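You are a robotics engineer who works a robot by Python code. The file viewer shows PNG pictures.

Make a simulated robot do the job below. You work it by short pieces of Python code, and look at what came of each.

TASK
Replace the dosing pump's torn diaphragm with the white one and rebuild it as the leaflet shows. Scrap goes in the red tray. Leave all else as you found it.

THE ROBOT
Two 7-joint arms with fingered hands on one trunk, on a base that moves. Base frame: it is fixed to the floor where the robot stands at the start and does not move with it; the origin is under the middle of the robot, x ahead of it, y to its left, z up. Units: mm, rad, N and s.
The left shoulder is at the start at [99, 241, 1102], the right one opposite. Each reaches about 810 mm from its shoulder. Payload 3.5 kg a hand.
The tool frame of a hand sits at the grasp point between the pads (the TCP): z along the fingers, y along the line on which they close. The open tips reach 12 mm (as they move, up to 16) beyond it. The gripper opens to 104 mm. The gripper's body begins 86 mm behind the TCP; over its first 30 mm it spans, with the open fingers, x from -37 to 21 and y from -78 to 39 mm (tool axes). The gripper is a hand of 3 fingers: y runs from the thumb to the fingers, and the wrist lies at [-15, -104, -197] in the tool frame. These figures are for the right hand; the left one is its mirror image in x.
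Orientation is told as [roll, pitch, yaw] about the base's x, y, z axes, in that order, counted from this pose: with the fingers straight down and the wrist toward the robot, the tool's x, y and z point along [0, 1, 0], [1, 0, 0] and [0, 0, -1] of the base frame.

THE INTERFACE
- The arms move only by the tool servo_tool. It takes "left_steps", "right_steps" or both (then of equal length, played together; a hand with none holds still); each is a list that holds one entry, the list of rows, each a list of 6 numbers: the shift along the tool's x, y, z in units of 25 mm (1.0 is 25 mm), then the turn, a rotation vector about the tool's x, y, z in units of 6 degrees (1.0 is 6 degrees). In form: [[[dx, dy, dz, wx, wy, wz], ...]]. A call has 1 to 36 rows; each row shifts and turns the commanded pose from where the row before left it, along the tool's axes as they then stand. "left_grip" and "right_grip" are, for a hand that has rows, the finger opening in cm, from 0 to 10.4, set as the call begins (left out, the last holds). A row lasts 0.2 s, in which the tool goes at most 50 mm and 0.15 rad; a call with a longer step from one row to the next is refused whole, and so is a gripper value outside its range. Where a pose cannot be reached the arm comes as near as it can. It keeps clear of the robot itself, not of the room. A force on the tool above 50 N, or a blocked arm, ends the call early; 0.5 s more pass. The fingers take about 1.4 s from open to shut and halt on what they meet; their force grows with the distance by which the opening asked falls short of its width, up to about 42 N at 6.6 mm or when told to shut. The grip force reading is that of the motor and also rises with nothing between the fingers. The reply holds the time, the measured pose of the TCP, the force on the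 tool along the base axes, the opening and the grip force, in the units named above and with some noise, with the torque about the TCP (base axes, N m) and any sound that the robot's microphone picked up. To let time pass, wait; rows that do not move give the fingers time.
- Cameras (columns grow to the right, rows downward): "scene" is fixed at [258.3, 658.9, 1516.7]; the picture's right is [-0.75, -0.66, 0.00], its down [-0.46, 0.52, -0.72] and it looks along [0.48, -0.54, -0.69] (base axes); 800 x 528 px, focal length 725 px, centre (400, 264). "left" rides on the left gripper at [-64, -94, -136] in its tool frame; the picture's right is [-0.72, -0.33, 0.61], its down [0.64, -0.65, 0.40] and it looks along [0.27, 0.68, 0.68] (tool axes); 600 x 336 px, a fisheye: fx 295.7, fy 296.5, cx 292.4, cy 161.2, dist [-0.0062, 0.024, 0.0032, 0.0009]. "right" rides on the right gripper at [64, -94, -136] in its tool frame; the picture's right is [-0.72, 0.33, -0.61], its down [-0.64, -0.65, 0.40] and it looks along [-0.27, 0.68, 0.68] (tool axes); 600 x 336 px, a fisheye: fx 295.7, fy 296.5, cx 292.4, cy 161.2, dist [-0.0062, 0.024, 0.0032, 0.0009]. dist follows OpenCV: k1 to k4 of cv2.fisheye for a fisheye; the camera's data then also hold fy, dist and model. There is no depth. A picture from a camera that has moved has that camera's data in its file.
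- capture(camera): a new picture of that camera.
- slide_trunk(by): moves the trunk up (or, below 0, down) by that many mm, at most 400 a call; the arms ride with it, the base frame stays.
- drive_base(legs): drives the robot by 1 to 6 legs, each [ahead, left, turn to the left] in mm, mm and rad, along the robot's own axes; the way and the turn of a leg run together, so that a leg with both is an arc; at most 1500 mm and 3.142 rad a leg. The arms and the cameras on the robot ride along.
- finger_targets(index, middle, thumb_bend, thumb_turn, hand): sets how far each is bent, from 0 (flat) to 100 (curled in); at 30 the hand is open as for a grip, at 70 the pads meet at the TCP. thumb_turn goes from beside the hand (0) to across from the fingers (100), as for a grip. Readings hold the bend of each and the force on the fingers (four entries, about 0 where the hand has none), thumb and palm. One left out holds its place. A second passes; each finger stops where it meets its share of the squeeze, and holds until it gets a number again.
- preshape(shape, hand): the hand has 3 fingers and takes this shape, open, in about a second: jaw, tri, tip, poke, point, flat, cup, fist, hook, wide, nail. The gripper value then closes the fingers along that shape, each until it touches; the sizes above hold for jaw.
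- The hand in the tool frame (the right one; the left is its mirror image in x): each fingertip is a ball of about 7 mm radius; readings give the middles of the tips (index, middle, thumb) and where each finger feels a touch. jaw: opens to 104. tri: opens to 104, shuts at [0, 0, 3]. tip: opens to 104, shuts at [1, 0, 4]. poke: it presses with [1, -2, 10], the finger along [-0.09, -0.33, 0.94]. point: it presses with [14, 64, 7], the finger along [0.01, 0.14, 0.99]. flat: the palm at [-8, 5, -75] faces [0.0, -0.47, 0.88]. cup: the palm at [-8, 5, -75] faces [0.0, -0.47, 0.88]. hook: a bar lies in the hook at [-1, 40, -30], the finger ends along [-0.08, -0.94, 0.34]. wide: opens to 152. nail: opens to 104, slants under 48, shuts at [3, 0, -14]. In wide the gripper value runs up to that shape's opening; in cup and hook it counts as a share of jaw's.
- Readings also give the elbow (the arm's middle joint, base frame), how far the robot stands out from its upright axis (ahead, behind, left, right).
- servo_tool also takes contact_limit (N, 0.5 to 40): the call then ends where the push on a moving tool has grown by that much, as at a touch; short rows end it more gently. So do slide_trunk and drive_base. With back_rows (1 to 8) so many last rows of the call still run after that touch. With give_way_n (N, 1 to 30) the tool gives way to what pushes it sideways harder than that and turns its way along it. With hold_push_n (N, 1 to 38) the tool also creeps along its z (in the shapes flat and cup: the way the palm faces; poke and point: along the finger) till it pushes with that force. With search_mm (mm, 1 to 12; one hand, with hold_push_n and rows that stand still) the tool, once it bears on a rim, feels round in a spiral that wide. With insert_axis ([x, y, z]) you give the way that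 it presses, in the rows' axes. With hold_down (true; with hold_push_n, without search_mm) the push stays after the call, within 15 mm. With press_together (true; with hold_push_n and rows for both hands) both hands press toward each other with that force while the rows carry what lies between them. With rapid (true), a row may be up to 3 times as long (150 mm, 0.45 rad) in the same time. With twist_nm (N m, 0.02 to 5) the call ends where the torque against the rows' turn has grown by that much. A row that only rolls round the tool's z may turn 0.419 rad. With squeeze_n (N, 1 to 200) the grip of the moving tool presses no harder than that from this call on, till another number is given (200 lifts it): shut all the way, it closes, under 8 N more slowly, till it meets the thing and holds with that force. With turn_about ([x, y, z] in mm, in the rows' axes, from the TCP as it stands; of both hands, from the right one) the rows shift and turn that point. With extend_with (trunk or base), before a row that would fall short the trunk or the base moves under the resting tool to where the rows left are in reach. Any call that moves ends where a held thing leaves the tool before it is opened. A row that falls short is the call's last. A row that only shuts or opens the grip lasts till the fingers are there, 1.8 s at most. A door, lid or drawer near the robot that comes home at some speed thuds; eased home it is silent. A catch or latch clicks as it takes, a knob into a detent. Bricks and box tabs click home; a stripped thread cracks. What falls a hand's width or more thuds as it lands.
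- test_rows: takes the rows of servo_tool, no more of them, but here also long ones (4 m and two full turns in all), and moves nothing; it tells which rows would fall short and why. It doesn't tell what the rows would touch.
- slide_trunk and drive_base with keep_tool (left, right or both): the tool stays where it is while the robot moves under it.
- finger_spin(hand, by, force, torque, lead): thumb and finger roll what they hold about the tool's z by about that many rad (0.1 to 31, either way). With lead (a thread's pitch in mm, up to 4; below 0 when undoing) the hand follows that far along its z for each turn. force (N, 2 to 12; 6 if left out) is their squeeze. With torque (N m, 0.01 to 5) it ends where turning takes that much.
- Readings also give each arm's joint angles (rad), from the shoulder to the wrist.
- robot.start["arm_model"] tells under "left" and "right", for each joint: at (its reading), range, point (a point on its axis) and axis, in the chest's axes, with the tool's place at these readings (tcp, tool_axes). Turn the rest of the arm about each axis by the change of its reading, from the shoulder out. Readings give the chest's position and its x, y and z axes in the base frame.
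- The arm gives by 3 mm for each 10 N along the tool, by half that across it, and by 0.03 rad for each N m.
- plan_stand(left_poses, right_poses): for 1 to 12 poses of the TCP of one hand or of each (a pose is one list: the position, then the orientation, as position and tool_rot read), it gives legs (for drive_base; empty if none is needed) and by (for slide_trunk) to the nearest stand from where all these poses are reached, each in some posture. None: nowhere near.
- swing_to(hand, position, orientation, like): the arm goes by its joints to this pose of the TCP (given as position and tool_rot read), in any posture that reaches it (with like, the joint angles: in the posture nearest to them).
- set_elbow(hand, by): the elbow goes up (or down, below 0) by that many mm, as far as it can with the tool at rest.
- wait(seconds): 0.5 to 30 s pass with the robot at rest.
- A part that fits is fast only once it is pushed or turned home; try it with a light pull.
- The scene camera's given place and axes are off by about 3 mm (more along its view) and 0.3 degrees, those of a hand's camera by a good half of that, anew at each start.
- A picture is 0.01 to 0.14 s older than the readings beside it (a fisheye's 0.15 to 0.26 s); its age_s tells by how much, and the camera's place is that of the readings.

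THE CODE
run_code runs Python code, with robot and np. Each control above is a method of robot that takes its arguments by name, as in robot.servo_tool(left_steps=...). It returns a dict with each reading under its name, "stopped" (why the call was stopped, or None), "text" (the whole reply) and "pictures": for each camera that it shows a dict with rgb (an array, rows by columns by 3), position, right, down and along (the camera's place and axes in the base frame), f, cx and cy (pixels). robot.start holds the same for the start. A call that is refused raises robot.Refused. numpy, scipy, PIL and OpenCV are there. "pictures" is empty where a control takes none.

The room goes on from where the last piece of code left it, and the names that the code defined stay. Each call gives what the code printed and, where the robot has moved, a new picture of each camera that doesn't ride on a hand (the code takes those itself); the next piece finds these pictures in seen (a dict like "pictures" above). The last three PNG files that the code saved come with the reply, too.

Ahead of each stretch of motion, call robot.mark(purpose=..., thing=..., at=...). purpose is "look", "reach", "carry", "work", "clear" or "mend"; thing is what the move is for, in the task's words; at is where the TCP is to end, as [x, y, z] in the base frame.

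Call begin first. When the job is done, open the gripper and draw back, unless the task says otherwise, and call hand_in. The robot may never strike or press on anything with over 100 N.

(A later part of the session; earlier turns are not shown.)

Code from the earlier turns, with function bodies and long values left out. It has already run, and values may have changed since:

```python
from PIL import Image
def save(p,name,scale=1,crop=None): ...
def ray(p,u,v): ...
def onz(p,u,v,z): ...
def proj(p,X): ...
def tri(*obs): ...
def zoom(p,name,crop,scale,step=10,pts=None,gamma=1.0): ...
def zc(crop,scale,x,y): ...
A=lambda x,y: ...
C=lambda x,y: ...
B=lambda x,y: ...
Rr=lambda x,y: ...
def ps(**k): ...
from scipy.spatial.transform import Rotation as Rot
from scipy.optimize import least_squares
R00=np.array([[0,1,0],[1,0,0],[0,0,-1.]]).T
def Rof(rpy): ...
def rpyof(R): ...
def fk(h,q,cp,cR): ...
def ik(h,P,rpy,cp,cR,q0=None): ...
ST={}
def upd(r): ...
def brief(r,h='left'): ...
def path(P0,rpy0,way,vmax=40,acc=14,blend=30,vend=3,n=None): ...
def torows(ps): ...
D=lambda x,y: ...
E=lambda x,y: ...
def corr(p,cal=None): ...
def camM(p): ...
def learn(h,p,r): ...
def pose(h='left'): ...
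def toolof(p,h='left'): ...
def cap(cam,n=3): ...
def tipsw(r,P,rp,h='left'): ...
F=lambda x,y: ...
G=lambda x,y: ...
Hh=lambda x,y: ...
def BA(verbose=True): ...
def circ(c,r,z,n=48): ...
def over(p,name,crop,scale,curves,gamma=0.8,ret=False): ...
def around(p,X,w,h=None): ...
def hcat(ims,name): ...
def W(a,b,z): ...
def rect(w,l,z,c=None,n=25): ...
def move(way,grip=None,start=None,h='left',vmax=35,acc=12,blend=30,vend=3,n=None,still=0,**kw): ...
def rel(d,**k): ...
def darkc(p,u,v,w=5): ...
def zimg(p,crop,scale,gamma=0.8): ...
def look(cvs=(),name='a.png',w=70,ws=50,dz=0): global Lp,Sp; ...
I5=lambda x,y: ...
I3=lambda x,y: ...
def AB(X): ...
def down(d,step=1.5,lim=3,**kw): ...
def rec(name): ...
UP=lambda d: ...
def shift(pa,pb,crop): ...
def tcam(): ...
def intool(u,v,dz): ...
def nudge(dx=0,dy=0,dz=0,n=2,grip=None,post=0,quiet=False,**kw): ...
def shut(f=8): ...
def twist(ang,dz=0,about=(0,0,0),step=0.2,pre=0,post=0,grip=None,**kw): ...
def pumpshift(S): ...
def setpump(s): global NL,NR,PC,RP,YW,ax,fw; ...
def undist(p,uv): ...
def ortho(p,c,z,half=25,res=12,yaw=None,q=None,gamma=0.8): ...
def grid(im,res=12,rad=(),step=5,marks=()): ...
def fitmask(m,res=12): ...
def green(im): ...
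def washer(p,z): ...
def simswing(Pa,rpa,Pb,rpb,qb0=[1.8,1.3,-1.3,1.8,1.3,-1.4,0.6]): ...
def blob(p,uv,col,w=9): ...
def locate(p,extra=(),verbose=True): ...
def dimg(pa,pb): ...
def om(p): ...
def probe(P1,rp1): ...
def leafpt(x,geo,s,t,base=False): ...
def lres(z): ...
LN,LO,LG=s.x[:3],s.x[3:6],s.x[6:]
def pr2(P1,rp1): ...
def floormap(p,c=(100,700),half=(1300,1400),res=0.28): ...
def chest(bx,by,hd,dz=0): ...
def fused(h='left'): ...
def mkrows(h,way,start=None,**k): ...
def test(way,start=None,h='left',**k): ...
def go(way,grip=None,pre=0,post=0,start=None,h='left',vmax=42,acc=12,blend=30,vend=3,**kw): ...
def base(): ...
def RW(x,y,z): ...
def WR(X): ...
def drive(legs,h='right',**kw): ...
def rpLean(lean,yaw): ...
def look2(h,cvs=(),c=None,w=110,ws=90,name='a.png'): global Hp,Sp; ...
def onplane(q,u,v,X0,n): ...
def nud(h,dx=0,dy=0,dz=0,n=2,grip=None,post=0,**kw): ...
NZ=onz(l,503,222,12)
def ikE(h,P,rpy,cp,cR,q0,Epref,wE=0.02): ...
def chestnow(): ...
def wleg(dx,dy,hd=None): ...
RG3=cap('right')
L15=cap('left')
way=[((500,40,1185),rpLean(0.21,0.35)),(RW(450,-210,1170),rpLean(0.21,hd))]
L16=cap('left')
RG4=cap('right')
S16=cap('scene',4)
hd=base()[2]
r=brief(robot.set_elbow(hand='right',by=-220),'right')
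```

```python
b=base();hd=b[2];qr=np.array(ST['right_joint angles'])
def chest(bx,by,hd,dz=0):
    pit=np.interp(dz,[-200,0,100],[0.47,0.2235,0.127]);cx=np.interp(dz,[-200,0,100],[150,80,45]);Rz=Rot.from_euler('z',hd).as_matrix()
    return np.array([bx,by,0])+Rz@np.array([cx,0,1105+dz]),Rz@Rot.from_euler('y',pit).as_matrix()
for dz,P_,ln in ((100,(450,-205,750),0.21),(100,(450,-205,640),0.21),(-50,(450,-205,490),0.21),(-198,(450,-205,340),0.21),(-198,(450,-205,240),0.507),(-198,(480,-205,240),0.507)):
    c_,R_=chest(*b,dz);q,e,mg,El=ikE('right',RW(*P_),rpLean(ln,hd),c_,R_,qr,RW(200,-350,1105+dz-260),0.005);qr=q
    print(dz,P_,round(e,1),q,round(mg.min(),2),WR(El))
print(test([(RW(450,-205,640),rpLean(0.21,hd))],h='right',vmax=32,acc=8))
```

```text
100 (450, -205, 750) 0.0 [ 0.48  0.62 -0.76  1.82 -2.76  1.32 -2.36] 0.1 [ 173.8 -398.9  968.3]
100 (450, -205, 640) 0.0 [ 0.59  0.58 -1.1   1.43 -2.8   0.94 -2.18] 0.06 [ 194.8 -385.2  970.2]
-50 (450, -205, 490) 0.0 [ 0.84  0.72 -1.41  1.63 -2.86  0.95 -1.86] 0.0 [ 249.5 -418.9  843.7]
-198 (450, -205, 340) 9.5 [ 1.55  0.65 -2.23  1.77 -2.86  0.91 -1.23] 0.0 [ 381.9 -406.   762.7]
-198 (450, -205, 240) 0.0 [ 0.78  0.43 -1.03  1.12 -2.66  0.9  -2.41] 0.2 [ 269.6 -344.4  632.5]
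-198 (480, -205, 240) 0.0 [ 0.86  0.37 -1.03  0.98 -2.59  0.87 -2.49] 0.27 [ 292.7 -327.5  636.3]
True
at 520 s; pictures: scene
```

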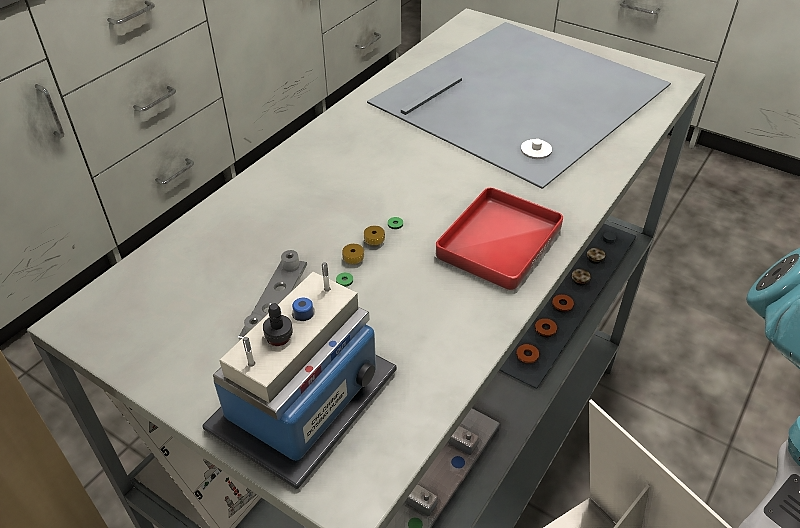

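```python
r=go([(RW(480,-175,665),rpLean(0.33,hd))],h='right',vmax=30,acc=8)
print(WR(r['right_elbow']))
r=brief(robot.slide_trunk(by=-295),'right');print(WR(r['right_position']),WR(r['right_elbow']),r['right_joint angles'],r['stands out'],WR(r['chest position']),r['chest axes'],r['trunk travel left (down, up)']);print('left',WR(r['left_position']),r['left_tool_rot'],r['left_joint angles'])
L17=cap('left');save(L17,'a.png',2)
```

```text
t 523.1 stop: None | P [181.4, 285.4, 666.0] rot [-0.009, 0.326, 1.39] F [-0.3, -0.2, -2.1] T [0.07, 0.02, 0.03] gap 0.0 gf 31.8 
    tips [[6.5, 2.4, 4.3], [-10.2, 2.4, 3.7], [0.3, -8.3, 1.9]] ff [20.0, 11.0, 0.1, 0.1, 30.3, 0.0]
    > right_touch: [[6.5, -0.6, 4.1], [-11.0, -0.9, 4.2], [-0.4, -2.9, 2.8]]
    > right joints allow a turn about the tool's z of: [1.222, -0.524]
    rows 12 camP [180.1 284.8 664.7] [-0.0072, 0.3289, 1.392] q [0.677, 0.424, -0.986, 1.292, -2.67, 1.115, -2.381] elbow [301.2, 5.9, 966.5]
[ 226.5 -341.6  966.5]
t 527.0 stop: the arm was blocked (no touch is felt but through what it carries); the commanded pose is now the measured one | P [181.2, 284.2, 388.2] rot [0.0, 0.343, 1.395] F [0.5, -0.3, -3.1] T [-0.01, -0.02, 0.03] gap 0.0 gf 32.2 
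    tips [[6.5, 2.4, 4.3], [-10.2, 2.4, 3.7], [0.9, -8.0, 3.3]] ff [19.9, 11.1, 0.1, 0.0, 30.3, 0.1]
    > right_touch: [[6.1, 0.4, 4.6], [-11.1, -1.0, 4.1], [-0.7, -2.8, 2.1]]
    > the left forearm leant on something, up to 24 N
    > stops so far: 1
    > stopped: the arm was blocked (no touch is felt but through what it carries); the commanded pose is now the measured one
[ 480.1 -175.9  388.2] [ 298.2 -407.6  712.7] [0.956, 0.675, -1.3, 1.71, -2.731, 1.134, -1.979] [549.0, 240.0, 451.0, 478.0] [156.    0.8 936.9] [[0.1583, 0.8886, -0.4305], [-0.9845, 0.1755, 0.0002], [0.0757, 0.4238, 0.9026]] [-30.0, 724.0]
left [439.2 199.8 401.9] [-0.006, 0.004, 0.595] [0.147, 0.504, -0.279, 1.876, 0.702, -0.857, -0.548]
at 527 s; pictures: scene, a.png
```

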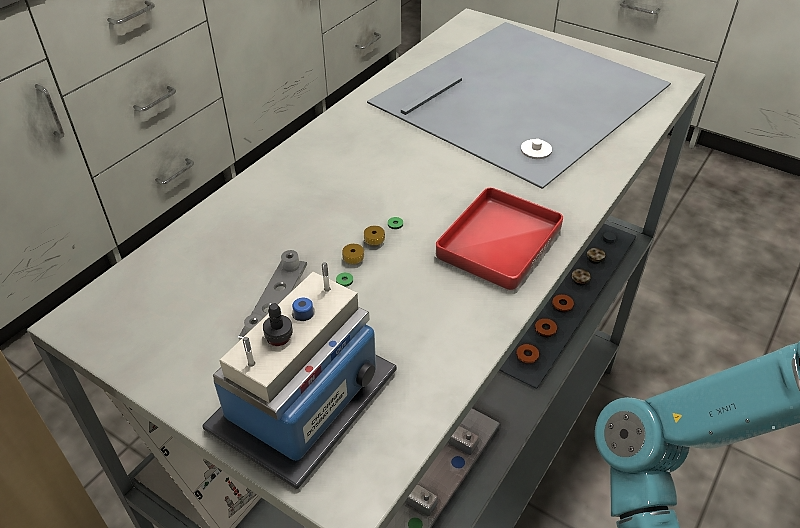

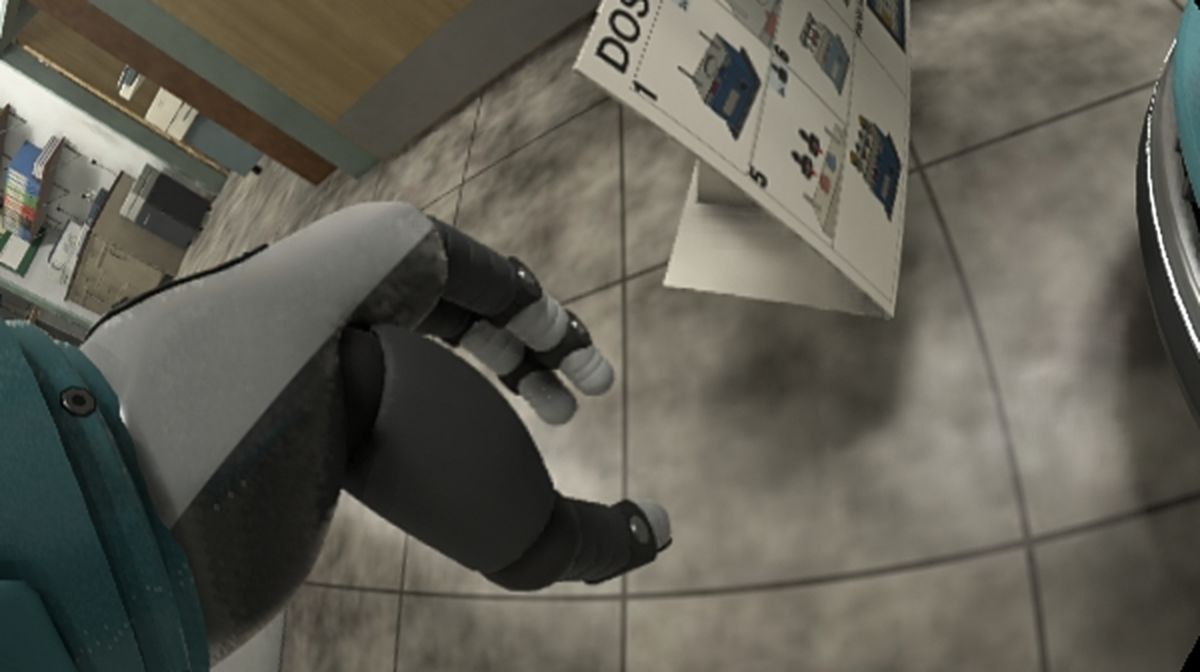

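```python
for k in ST: print(k,ST[k])
Sp=cap('scene');Lp=cap('left');Rp=cap('right')
save(Sp,'a.png',1.5)
hcat([Image.fromarray(Lp['rgb']).resize((900,504)),Image.fromarray(Rp['rgb']).resize((900,504))],'b.png')
print(Lp['position'],Lp['along'],Lp['right'],Lp['down'])
print(Rp['position'],Rp['along'],Rp['right'],Rp['down'])
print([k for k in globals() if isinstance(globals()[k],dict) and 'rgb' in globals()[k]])
```

```text
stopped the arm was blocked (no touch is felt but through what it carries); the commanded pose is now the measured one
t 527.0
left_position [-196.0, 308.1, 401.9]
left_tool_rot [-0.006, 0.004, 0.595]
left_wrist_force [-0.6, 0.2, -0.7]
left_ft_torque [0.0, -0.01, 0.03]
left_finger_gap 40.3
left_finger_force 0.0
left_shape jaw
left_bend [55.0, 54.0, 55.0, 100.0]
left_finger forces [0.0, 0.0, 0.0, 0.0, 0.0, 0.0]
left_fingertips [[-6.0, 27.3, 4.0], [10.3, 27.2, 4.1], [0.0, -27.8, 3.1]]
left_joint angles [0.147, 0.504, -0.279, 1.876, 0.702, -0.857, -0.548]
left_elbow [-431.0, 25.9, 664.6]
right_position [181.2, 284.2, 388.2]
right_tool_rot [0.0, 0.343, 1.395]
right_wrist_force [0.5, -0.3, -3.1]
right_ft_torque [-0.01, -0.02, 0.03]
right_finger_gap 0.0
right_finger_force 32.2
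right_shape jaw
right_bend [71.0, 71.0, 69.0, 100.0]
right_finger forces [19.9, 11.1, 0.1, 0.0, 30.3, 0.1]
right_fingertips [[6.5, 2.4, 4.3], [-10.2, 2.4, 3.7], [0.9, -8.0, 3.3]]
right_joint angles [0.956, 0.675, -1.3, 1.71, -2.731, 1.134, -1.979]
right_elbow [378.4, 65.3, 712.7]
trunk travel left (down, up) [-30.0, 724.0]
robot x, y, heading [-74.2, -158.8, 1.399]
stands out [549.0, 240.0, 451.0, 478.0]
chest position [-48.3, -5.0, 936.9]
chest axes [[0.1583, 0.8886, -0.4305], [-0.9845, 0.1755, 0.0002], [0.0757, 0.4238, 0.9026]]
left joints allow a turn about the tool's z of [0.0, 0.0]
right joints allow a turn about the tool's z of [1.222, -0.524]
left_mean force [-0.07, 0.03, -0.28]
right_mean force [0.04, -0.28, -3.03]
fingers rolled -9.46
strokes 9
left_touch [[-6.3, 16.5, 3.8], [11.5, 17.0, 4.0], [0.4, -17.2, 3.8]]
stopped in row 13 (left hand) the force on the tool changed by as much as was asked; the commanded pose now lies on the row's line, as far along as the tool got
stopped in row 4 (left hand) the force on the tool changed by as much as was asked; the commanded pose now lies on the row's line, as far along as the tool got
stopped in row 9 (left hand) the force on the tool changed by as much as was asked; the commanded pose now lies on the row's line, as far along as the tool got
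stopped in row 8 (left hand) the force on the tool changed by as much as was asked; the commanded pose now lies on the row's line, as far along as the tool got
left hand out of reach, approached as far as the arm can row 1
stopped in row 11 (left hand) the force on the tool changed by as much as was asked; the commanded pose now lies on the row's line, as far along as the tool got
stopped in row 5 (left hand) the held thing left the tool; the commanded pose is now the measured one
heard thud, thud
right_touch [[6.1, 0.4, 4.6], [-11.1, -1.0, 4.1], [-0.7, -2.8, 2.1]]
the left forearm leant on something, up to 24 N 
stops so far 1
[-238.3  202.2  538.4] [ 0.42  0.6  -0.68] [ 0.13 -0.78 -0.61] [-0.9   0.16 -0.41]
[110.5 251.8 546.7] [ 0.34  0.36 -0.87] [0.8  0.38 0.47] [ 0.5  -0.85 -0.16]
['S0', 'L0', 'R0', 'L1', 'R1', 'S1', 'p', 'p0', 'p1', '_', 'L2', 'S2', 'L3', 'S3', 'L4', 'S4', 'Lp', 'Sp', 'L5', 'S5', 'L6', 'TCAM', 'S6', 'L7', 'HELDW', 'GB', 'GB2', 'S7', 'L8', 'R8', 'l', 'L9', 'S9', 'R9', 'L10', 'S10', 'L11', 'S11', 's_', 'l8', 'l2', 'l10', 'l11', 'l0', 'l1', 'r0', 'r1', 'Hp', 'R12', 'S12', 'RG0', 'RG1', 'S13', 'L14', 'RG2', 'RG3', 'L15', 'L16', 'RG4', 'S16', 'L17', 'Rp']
at 527 s; pictures: a.png, b.png
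```

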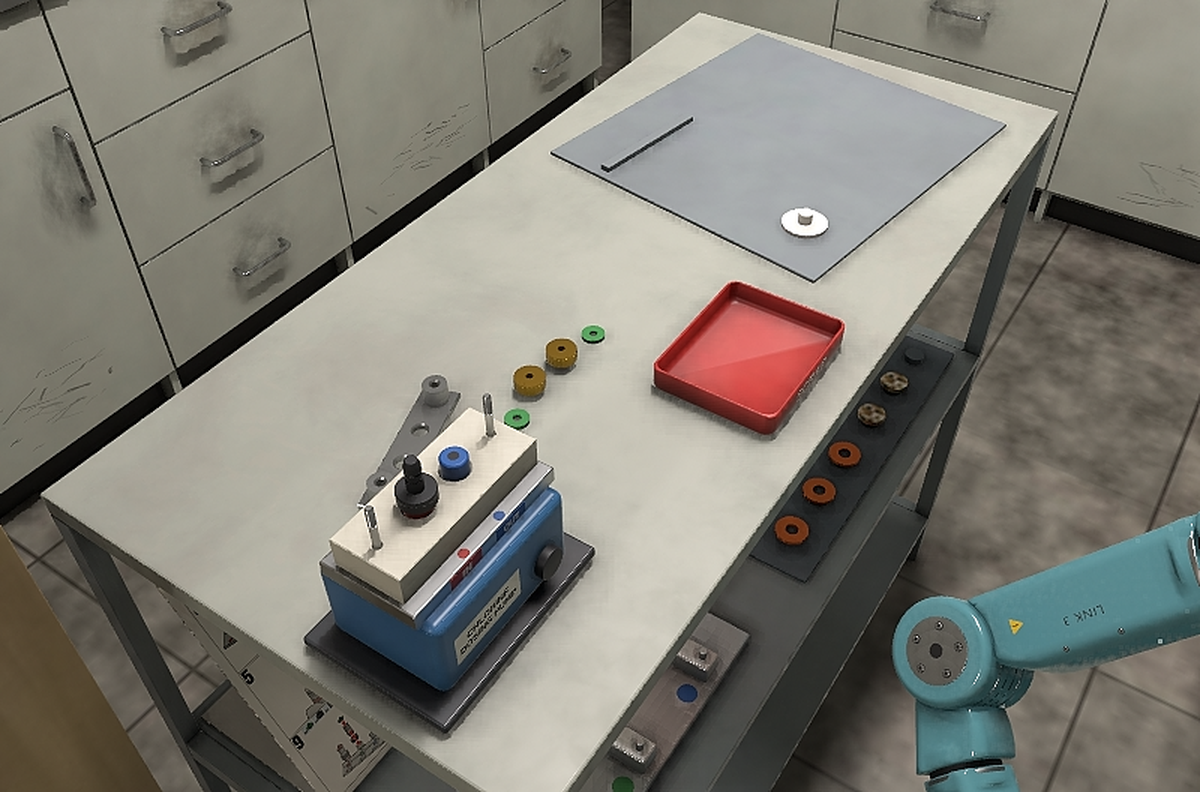

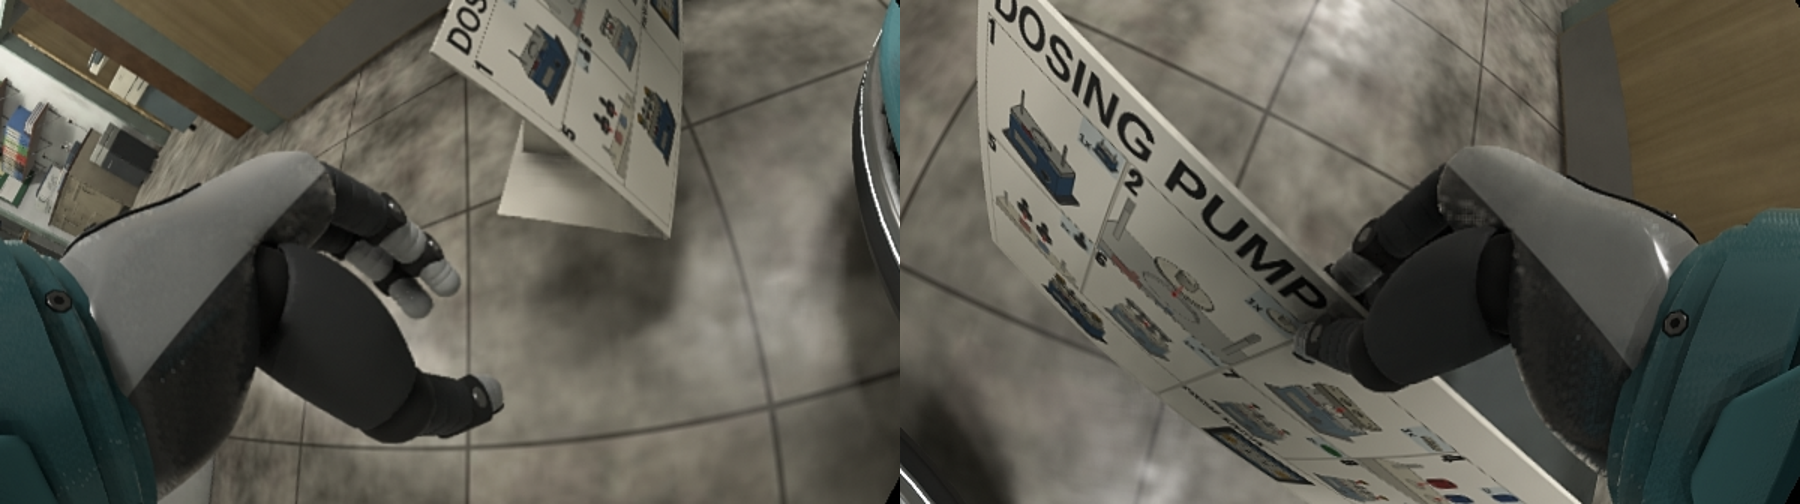

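```python
names=[k for k in globals() if isinstance(globals()[k],dict) and 'rgb' in globals()[k]]
X=np.array([-490,20,680.])
for k in names:
    p=globals()[k]
    try:
        d=(X-p['position']);c=d@p['along']/np.linalg.norm(d)
        uv=proj(p,X)[0]
        H_,W_=p['rgb'].shape[:2]
        if c>0.2 and -60<uv[0]<W_+60 and -60<uv[1]<H_+60: print(k,uv.round(),np.round(p['position']))
    except Exception as e: print(k,e)
hcat([Image.fromarray(globals()[k]['rgb']) for k in ['L14','L15','L16']],'a.png')
hcat([Image.fromarray(globals()[k]['rgb']) for k in ['L17','R12','RG3']],'b.png')
hcat([Image.fromarray(globals()[k]['rgb']) for k in ['L9','L10','L11']],'c.png')
for k in ['L14','L15','L16','L17','R12','RG3','L9','L10','L11']: print(k,np.round(globals()[k]['position']),np.round(globals()[k]['along'],2))
```

```text
L6 [119. 323.] [ 759.  406. 1168.]
TCAM [587. 155.] [ -67.  -93. -136.]
L14 [ 56. 476. 778.] [ 0.52  0.52 -0.68]
L15 [-168.  236.  815.] [ 0.52  0.52 -0.68]
L16 [-238.  202.  815.] [ 0.42  0.61 -0.68]
L17 [-238.  202.  538.] [ 0.42  0.6  -0.68]
R12 [ 979.  353. 1312.] [ 0.3  -0.25 -0.92]
RG3 [ 571.   96. 1333.] [ 0.55 -0.22 -0.81]
L9 [ 753.  237. 1228.] [-0.26  0.69 -0.68]
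L10 [ 526.  578. 1194.] [ 0.29  0.68 -0.68]
L11 [ 389.  567. 1176.] [ 0.73  0.05 -0.68]
at 527 s; pictures: a.png, b.png, c.png
```

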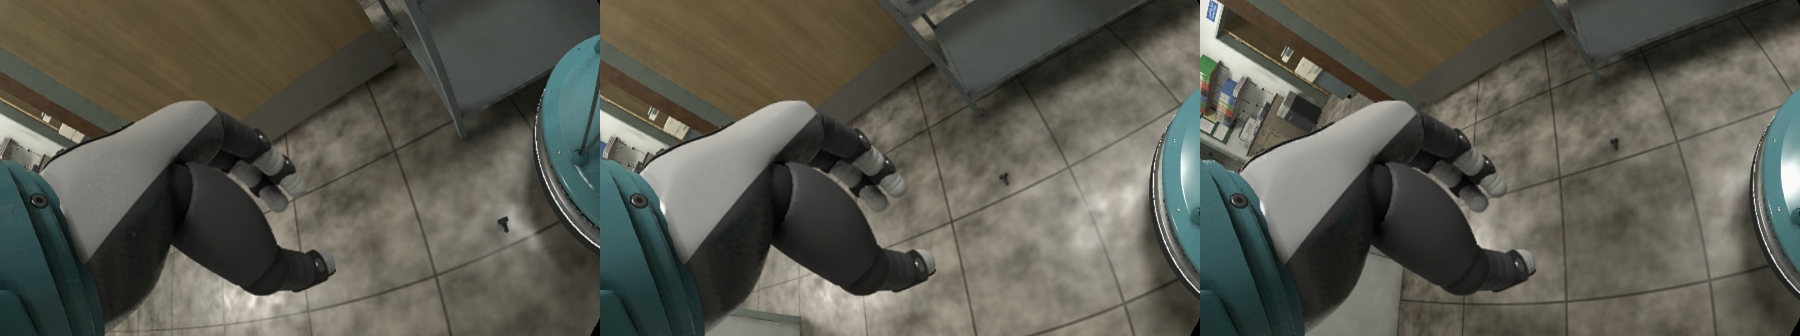

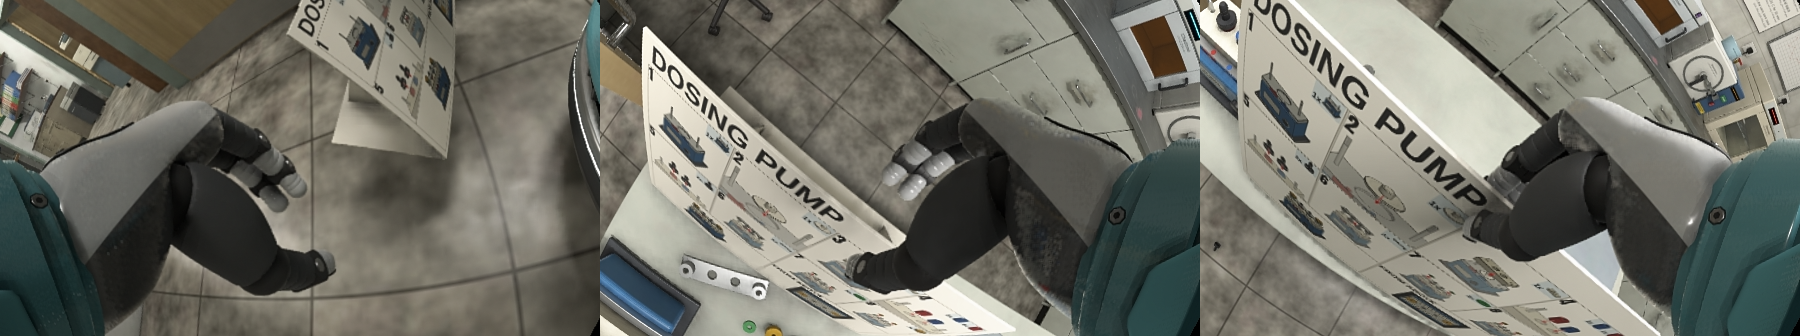

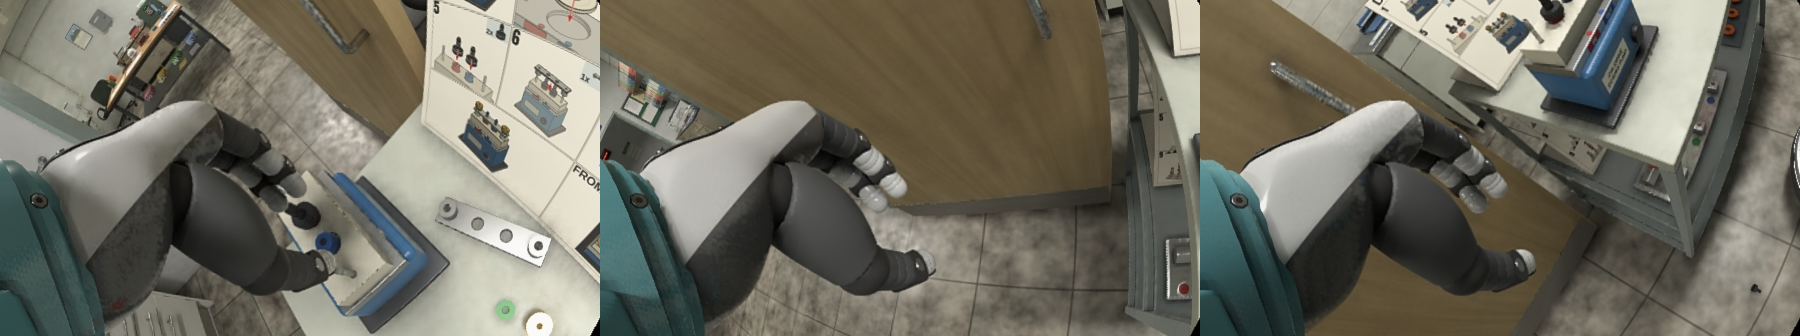

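```python
ims=[]
for k in ['L15','L16','L17']:
    ims.append(Image.fromarray(globals()[k]['rgb']).crop((60,216,260,336)).resize((600,360),Image.LANCZOS))
hcat(ims,'a.png')
for k,uv in [('L15',(200,317)),('L15',(125,315)),('L16',(200,255)),('L16',(198,335)),('L17',(140,312))]:
    o,d=ray(globals()[k],*uv);print(k,uv,o.round(),d.round(3),[ (z,onz(globals()[k],*uv,z).round()) for z in (0,400,600)])
```

```text
L15 (200, 317) [-168.  236.  815.] [ 0.01  0.82 -0.58] [(0, array([-154., 1394.,    0.])), (400, array([-161.,  826.,  400.])), (600, array([-164.,  542.,  600.]))]
L15 (125, 315) [-168.  236.  815.] [-0.02  0.93 -0.37] [(0, array([-205., 2305.,    0.])), (400, array([-187., 1290.,  400.])), (600, array([-178.,  782.,  600.]))]
L16 (200, 255) [-238.  202.  815.] [ 0.06  0.83 -0.55] [(0, array([-150., 1430.,    0.])), (400, array([-193.,  827.,  400.])), (600, array([-215.,  526.,  600.]))]
L16 (198, 335) [-238.  202.  815.] [-0.2   0.8  -0.57] [(0, array([-523., 1331.,    0.])), (400, array([-383.,  777.,  400.])), (600, array([-313.,  500.,  600.]))]
L17 (140, 312) [-238.  202.  538.] [-0.17  0.9  -0.41] [(0, array([-457., 1367.,    0.])), (400, array([-295.,  502.,  400.])), (600, array([-213.,   69.,  600.]))]
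at 527 s; pictures: a.png
```

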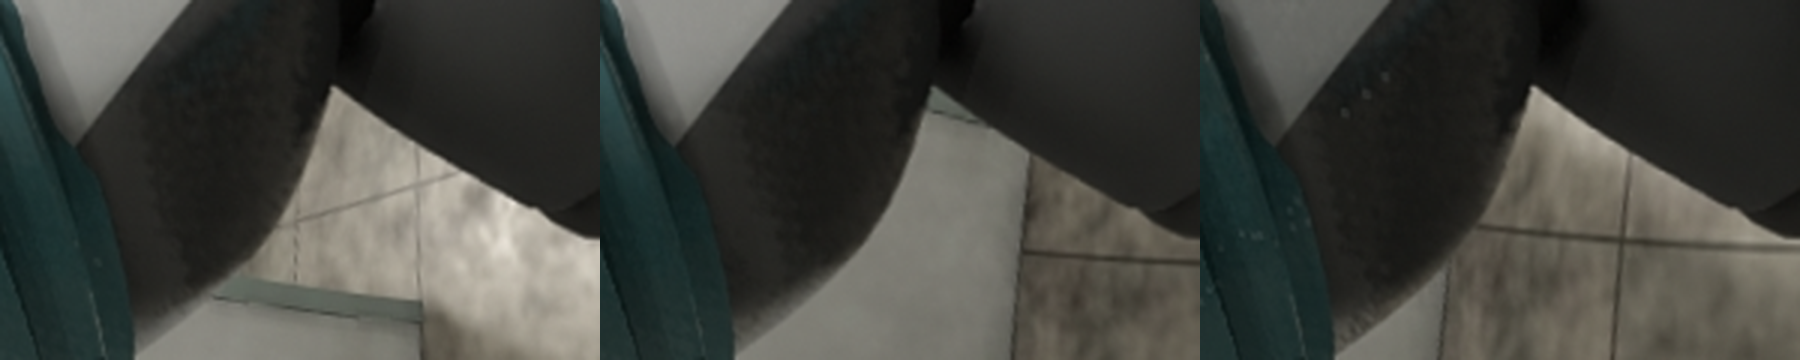

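```python
print(WR(ST['left_elbow']),WR(ST['right_elbow']),WR(ST['chest position']),WR(Lp['position']),WR(Rp['position']))
print(robot.start['arm_model']['right'])
```

```text
[121.  383.1 664.6] [ 298.2 -407.6  712.7] [156.    0.8 936.9] [327.6 223.4 538.4] [ 436.1 -111.8  546.7]
{'at': [2.21587, -0.06824, -1.2439, 1.49714, -1.83137, 1.88635, -1.65475], 'range': [[-1.15192, 2.96706], [-0.40143, 2.56563], [-2.56563, 2.56563], [0.03491, 2.51327], [-2.86234, 2.86234], [-2.00713, 2.00713], [-3.00197, 3.00197]], 'point': [[20.0, -173.5, 0.0], [20.0, -240.5, 0.0], [92.1, -234.4, 54.3], [253.4, -192.8, 187.2], [260.3, -108.5, 227.2], [225.2, 70.8, 276.7], [267.2, 70.8, 241.1]], 'axis': [[0.0, -1.0, 0.0], [0.6012, 0.0, -0.7991], [0.7972, 0.0681, 0.5998], [-0.5519, -0.3204, 0.7699], [-0.1854, 0.9473, 0.2614], [-0.6434, 0.0841, -0.7609], [0.7636, 0.0, -0.6457]], 'slides': [False, False, False, False, False, False, False], 'tcp': [370.7, 85.9, 107.4], 'tool_axes': [[0.0002, 1.0, 0.0002], [0.9752, -0.0002, 0.2213], [0.2213, 0.0001, -0.9752]]}
at 527 s; pictures: none, as the robot has not moved
```

```python
robot.mark(purpose='mend',thing='fallen nozzle (line the stand up behind it, left arm clear of the cabinets)',at=[215,278,388])
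r=drive([[0,-35,0]])
print(r['text'])
Lp=cap('left');Rp=cap('right')
hcat([Image.fromarray(Lp['rgb']).resize((900,504)),Image.fromarray(Rp['rgb']).resize((900,504))],'b.png')
```

```text
t 527.8 stop: None | P [218.1, 277.3, 387.3] rot [0.0, 0.343, 1.395] F [0.7, 1.0, -3.4] T [0.1, -0.07, 0.01] gap 0.0 gf 32.6 
    tips [[6.5, 2.4, 4.3], [-9.9, 3.4, 3.1], [0.9, -8.0, 3.3]] ff [19.9, 11.4, 0.0, 0.1, 30.4, 0.0]
    > right_touch: [[6.4, -0.1, 4.4], [-9.6, -1.2, 4.5], [-0.1, -3.6, 2.0]]
    > stops so far: 1
    base [-39.8, -165.5, 1.393] stands out [549.0, 240.0, 450.0, 479.0]
t: 527.8
left_position: [-160.1, 301.1, 401.8]
left_tool_rot: [-0.005, 0.001, 0.597]
left_wrist_force: [0.1, -0.4, 0.0]
left_ft_torque: [0.0, 0.03, -0.01]
left_finger_gap: 40.3
left_finger_force: 0.1
left_shape: jaw
left_bend: [55.0, 54.0, 55.0, 100.0]
left_finger forces: [0.0, 0.0, 0.0, 0.1, 0.0, 0.1]
left_fingertips: [[-6.0, 27.3, 4.0], [10.3, 27.2, 4.1], [0.0, -27.8, 3.1]]
left_joint angles: [0.148, 0.503, -0.281, 1.873, 0.702, -0.857, -0.55]
left_elbow: [-390.3, 21.1, 665.0]
right_position: [218.1, 277.3, 387.3]
right_tool_rot: [0.0, 0.343, 1.395]
right_wrist_force: [0.7, 1.0, -3.4]
right_ft_torque: [0.1, -0.07, 0.01]
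right_finger_gap: 0.0
right_finger_force: 32.6
right_shape: jaw
right_bend: [71.0, 71.0, 69.0, 100.0]
right_finger forces: [19.9, 11.4, 0.0, 0.1, 30.4, 0.0]
right_fingertips: [[6.5, 2.4, 4.3], [-9.9, 3.4, 3.1], [0.9, -8.0, 3.3]]
right_touch: [[6.4, -0.1, 4.4], [-9.6, -1.2, 4.5], [-0.1, -3.6, 2.0]]
right_joint angles: [0.956, 0.675, -1.3, 1.71, -2.73, 1.134, -1.979]
right_elbow: [415.6, 63.6, 711.5]
trunk travel left (down, up): [-32.0, 723.0]
robot x, y, heading: [-39.8, -165.5, 1.393]
stands out: [549.0, 240.0, 450.0, 479.0]
chest position: [-11.5, -13.0, 936.5]
chest axes: [[0.1578, 0.8887, -0.4305], [-0.9845, 0.1752, 0.0008], [0.0761, 0.4237, 0.9026]]
stops so far: 1
at 528 s; pictures: scene, b.png
```

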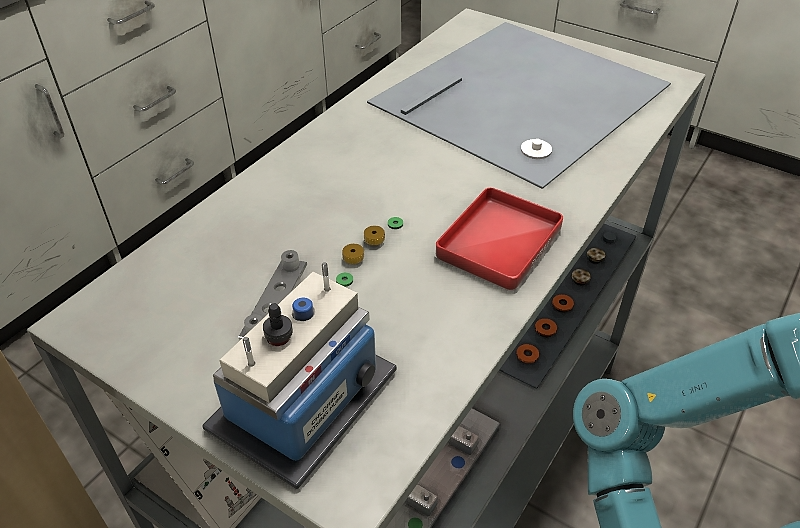

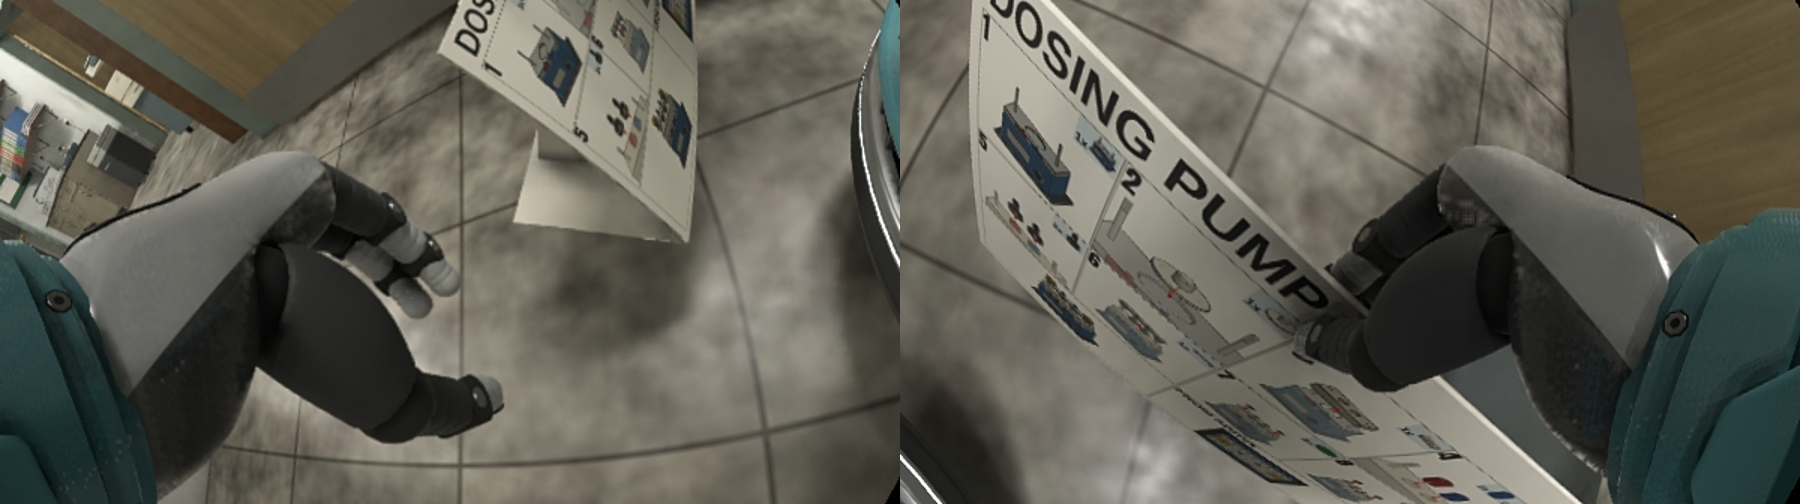

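```python
cp,cR=chestnow();q0=np.array(ST['left_joint angles']);hd=base()[2]
def camof(P,R,h='left'):
    s=-1 if h=='left' else 1
    pos=P+R@np.array([64*s,-94,-136.])
    if h=='left': r_,d_,a_=[-0.72,-0.33,0.61],[0.64,-0.65,0.40],[0.27,0.68,0.68]
    else: r_,d_,a_=[-0.72,0.33,-0.61],[-0.64,-0.65,0.40],[-0.27,0.68,0.68]
    c=dict(Lp);c.update(position=pos,right=R@r_,down=R@d_,along=R@a_);return c
T=RW(553,-176,12)
res=[]
for x in (440,480,510):
  for y in (120,170,220):
    for z in (250,320,390):
      for yw in (-0.6,-1.0,-1.4):
        for ln in (0,0.3,0.6):
            Rm=Rot.from_euler('z',hd).as_matrix()@Rot.from_euler('y',ln).as_matrix()@Rot.from_euler('z',yw).as_matrix()@R00
            P=RW(x,y,z);c=camof(P,Rm);uv=proj(c,T)[0]
            if not(20<uv[0]<580 and 15<uv[1]<320) or (uv[0]<345 and uv[1]>85): continue
            cr=WR(c['position'])
            # clearance of the sight line behind the board's left edge
            t=(cr[1]-33)/(cr[1]+176);X=cr+t*(np.array([553,-176,12])-cr);cl=X[0]-(349+min(X[2],265)/np.tan(1.064))
            if cl<15: continue
            q,e,m=ik('left',P,rpyof(Rm),cp,cR,q0)
            if e>1: continue
            pts=fk('left',q,cp,cR)[2]
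            res.append((round(cl),x,y,z,yw,ln,uv.round(),cr,WR(pts[3]),WR(pts[5]),q.round(2),m.min().round(2)))
res.sort(key=lambda r:-r[0])
for r in res[:40]: print(r)
```

```text
(32, 480, 220, 320, -1.0, 0.6, array([291.,  74.]), array([470.4, 264.5, 491.3]), array([345.4, 320.4, 692.6]), array([555.2, 316. , 507.5]), array([ 1.02,  0.34, -0.89,  0.55,  1.48, -1.14, -1.04]), np.float64(0.52))
(29, 480, 220, 250, -1.0, 0.3, array([325.,  56.]), array([420.2, 264.5, 410.8]), array([326. , 291.2, 671.8]), array([496.5, 316. , 451.3]), array([ 0.9 ,  0.22, -0.58,  0.34,  1.4 , -0.84, -1.5 ]), np.float64(0.31))
(29, 510, 220, 250, -1.0, 0, array([376.,  49.]), array([405.4, 264.5, 386. ]), array([276.3, 311.9, 652.7]), array([466.3, 316. , 447.2]), array([ 0.72,  0.28, -0.48,  0.64,  1.46, -0.65, -1.67]), np.float64(0.61))
(25, 510, 220, 320, -0.6, 0.6, array([374.,  30.]), array([492.9, 220.3, 496.5]), array([338.7, 339. , 694.8]), array([557.2, 291.4, 526.6]), array([ 1.01,  0.41, -1.  ,  0.78,  1.28, -0.97, -0.42]), np.float64(0.75))
(25, 510, 220, 320, -1.0, 0.3, array([347.,  77.]), array([450.2, 264.5, 480.8]), array([299. , 357.2, 679. ]), array([526.5, 316. , 521.3]), array([ 0.84,  0.46, -0.76,  0.93,  1.34, -0.92, -1.01]), np.float64(0.86))
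(25, 510, 220, 390, -0.6, 0.6, array([371.,  49.]), array([492.9, 220.3, 566.5]), array([333.9, 398.7, 726.8]), array([557.2, 291.4, 596.6]), array([ 1.07,  0.64, -1.14,  1.21,  1.31, -1.03, -0.13]), np.float64(0.98))
(21, 510, 170, 320, -0.6, 0.6, array([367.,  48.]), array([492.9, 170.3, 496.5]), array([345.2, 319.1, 692. ]), array([557.2, 241.4, 526.6]), array([ 1.03,  0.35, -1.08,  0.81,  1.24, -0.93, -0.29]), np.float64(0.75))
(21, 510, 170, 390, -0.6, 0.6, array([364.,  66.]), array([492.9, 170.3, 566.5]), array([344.7, 376. , 719.2]), array([557.2, 241.4, 596.6]), array([ 1.09,  0.55, -1.18,  1.23,  1.24, -1.03,  0.  ]), np.float64(0.96))
(21, 510, 220, 250, -0.6, 0.3, array([415.,  21.]), array([441.6, 220.3, 413.5]), array([305.4, 315.9, 666.5]), array([494. , 291.4, 461.4]), array([ 0.85,  0.33, -0.86,  0.64,  1.28, -0.56, -0.74]), np.float64(0.6))
at 528 s; pictures: none, as the robot has not moved
```

```python
SW,SB,SS,SF=LG
def spt(x,s,t,foot=False):
    "x: V centre (3), rotation vector xyz-euler (roll,pitch,yaw); s left; t up the board or along the foot"
    R=Rot.from_euler('xyz',x[3:6]).as_matrix()
    v=np.array([t,s,0]) if foot else np.array([t*np.cos(SS),s,t*np.sin(SS)])
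    return x[:3]+R@v
def fitstand(obs,P,x0,depth=None,wp=0.5):
    def f(x):
        e=[]
        for p,uv,(s,t,ft) in obs: e+=list(proj(corr(p) ,spt(x,s,t,ft))[0]-uv)
        e+=list(wp*(spt(x,x[6],x[7])-P));e+=[0.1*(x[6]-SG[0]),0.1*(x[7]-SG[1])]
        return np.array(e)
    s=least_squares(f,x0);return s.x,s.fun
SG=[0,SB-28]
Pr,rr=fused('right');Pp=Pr+Rof(rr)@np.array([0,-2,3.5])
obs=[(Lp,np.array([438,50])/1.5,(SW/2,SB,False)),(Lp,np.array([689,241])/1.5,(SW/2,0,False)),(Lp,np.array([514,221])/1.5,(SW/2,SF,True)),(Rp,np.array([82,242])/1.5,(SW/2,0,False))]
x0=np.r_[RW(390,-176,130),0,-0.15,hd,SG]
xs,e=fitstand(obs,Pp,x0);print(xs.round(3),e.round(1),WR(xs[:3]),xs[5]-hd)
def standcv(x):
    L=lambda a,b:np.linspace(spt(x,*a),spt(x,*b),40)
    return [np.vstack([L((SW/2,0),(SW/2,SB)),L((SW/2,SB),(-SW/2,SB)),L((-SW/2,SB),(-SW/2,0)),L((-SW/2,0),(SW/2,0))]),np.vstack([L((SW/2,0,1),(SW/2,SF,1)),L((SW/2,SF,1),(-SW/2,SF,1)),L((-SW/2,SF,1),(-SW/2,0,1))])]
hcat([over(Lp,None,(0,0,600,336),1.5,standcv(xs)+[np.array([NZ])]),over(Rp,None,(0,0,600,336),1.5,standcv(xs)+[np.array([NZ])])],'a.png')
print([WR(spt(xs,*a)) for a in [(SW/2,0),(-SW/2,0),(SW/2,SF,1),(-SW/2,SF,1)]],WR(NZ))
```

```text
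[199.55 190.35 128.55  -0.02  -0.19   1.36  -3.99 269.82] [ 0.2 -0.  -0.1 -1.   1.   0.4 -0.  -1.1 -0.1 -0.1  0.1 -0.4 -0.3] [ 392.6 -172.6  128.5] -0.03145154343132828
[array([399.8,  36.2, 125.2]), array([ 385.4, -381.5,  131.9]), array([586.2,  30.4, 160.4]), array([ 571.8, -387.4,  167.1])] [ 626.8 -164.8   12. ]
at 528 s; pictures: a.png
```

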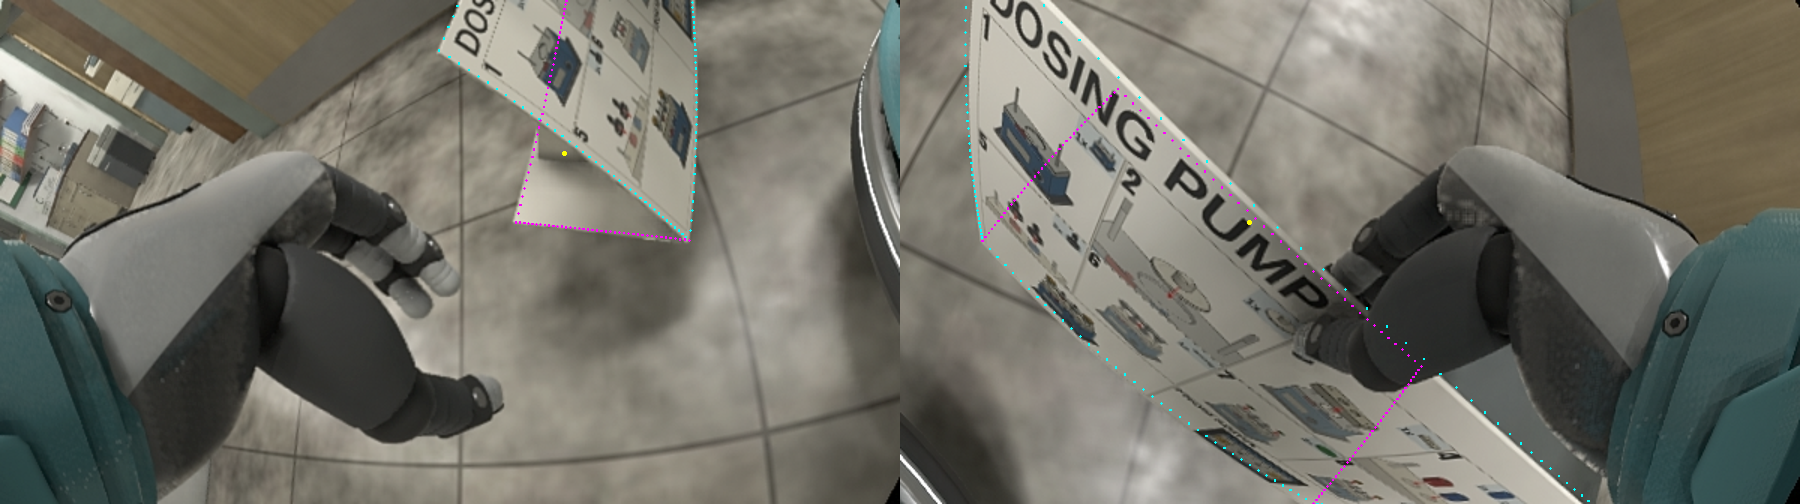

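```python
hd=base()[2]
def go2(wl,wr,n=None,gl=None,gr=None,**kw):
    k=dict(vmax=kw.pop('vmax',30),acc=kw.pop('acc',10))
    sl,sr=fused('left'),fused('right')
    N=n or max(len(mkrows('left',wl,sl,**k)),len(mkrows('right',wr,sr,**k)))
    a=dict(left_steps=[mkrows('left',wl,sl,n=N,**k)],right_steps=[mkrows('right',wr,sr,n=N,**k)])
    t=robot.test_rows(**a)['text'].split('\n')[0]
    assert t.startswith('every row'),'nothing moved: '+t
    if gl is not None:a['left_grip']=gl
    if gr is not None:a['right_grip']=gr
    r=robot.servo_tool(**a,**kw);brief(r,'left');brief(r,'right');print('  q',r['left_joint angles'],r['right_joint angles'],'elbows',WR(r['left_elbow']),WR(r['right_elbow']),r['stands out']);return r
wr_=[(RW(444,-176,266),rpLean(0.38,hd))]
wl_=[(RW(490,245,235),(0,0,hd-1.0))]
print(test(wr_+[(RW(481,-176,238),rpLean(0.38,hd))],h='right'),test(wl_,h='left'))
print(ik('right',RW(481,-176,238),rpLean(0.38,hd),*chestnow(),np.array(ST['right_joint angles'])))
print(ik('left',*wl_[0],*chestnow(),np.array(ST['left_joint angles'])))
```

```text
True True
(array([ 1.12,  0.31, -1.9 ,  0.88, -2.54,  0.54, -1.78]), np.float64(0.002421719818810568), array([1.85, 0.71, 0.67, 0.84, 0.32, 1.47, 1.22]))
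(array([ 0.71,  0.26, -0.32,  0.52,  1.47, -0.7 , -1.87]), np.float64(0.0010210682180414343), array([1.86, 0.66, 2.24, 0.48, 1.39, 1.31, 1.13]))
at 528 s; pictures: scene
```

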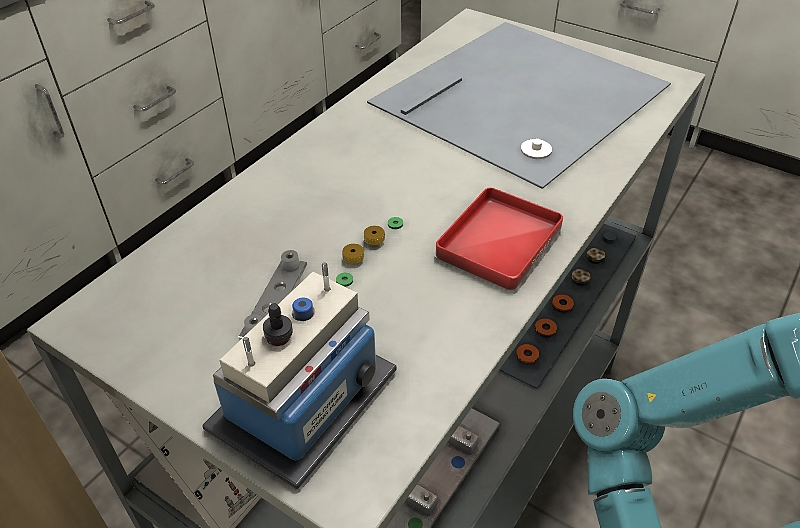

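```python
robot.mark(purpose='mend',thing='fallen nozzle (lower the stand behind it as a dustpan)',at=[float(v) for v in RW(444,-176,266)])
r=go2(wl_,wr_,vmax=24,acc=8)
Lp=cap('left');Rp=cap('right')
hcat([over(Lp,None,(0,0,600,336),1.5,[np.array([NZ])]),over(Rp,None,(0,0,600,336),1.5,[np.array([NZ])])],'a.png')
```

```text
t 530.6 stop: None | P [-193.3, 361.7, 235.5] rot [-0.003, -0.003, 0.399] F [-0.4, 0.5, -0.4] T [0.01, -0.02, 0.0] gap 40.3 gf 0.1 
    tips [[-6.0, 27.3, 4.0], [10.3, 27.2, 4.1], [0.0, -27.8, 3.1]] ff [0.0, 0.0, 0.0, 0.0, 0.0, 0.0]
    > right_touch: [[6.2, -0.2, 3.6], [-10.3, -1.4, 3.6], [0.3, -2.7, 1.7]]
    > left joints allow a turn about the tool's z of: [0.0, -1.047]
    > right joints allow a turn about the tool's z of: [1.222, -0.524]
    > stops so far: 1
t 530.6 stop: None | P [212.0, 240.1, 266.2] rot [0.002, 0.376, 1.396] F [0.6, -0.1, -2.3] T [-0.02, 0.02, 0.03] gap 0.0 gf 31.8 
    tips [[6.5, 2.4, 4.3], [-9.8, 3.4, 3.6], [0.9, -8.0, 3.3]] ff [20.1, 10.7, 0.0, 0.1, 29.9, 0.1]
    > right_touch: [[6.2, -0.2, 3.6], [-10.3, -1.4, 3.6], [0.3, -2.7, 1.7]]
    > left joints allow a turn about the tool's z of: [0.0, -1.047]
    > right joints allow a turn about the tool's z of: [1.222, -0.524]
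    > stops so far: 1
  q [0.721, 0.267, -0.367, 0.506, 1.52, -0.686, -1.876] [0.84, 0.485, -1.368, 1.236, -2.838, 0.803, -1.967] elbows [277.7 309.8 657.9] [ 288.3 -355.1  672. ] [543.0, 240.0, 401.0, 428.0]
at 531 s; pictures: scene, a.png
```

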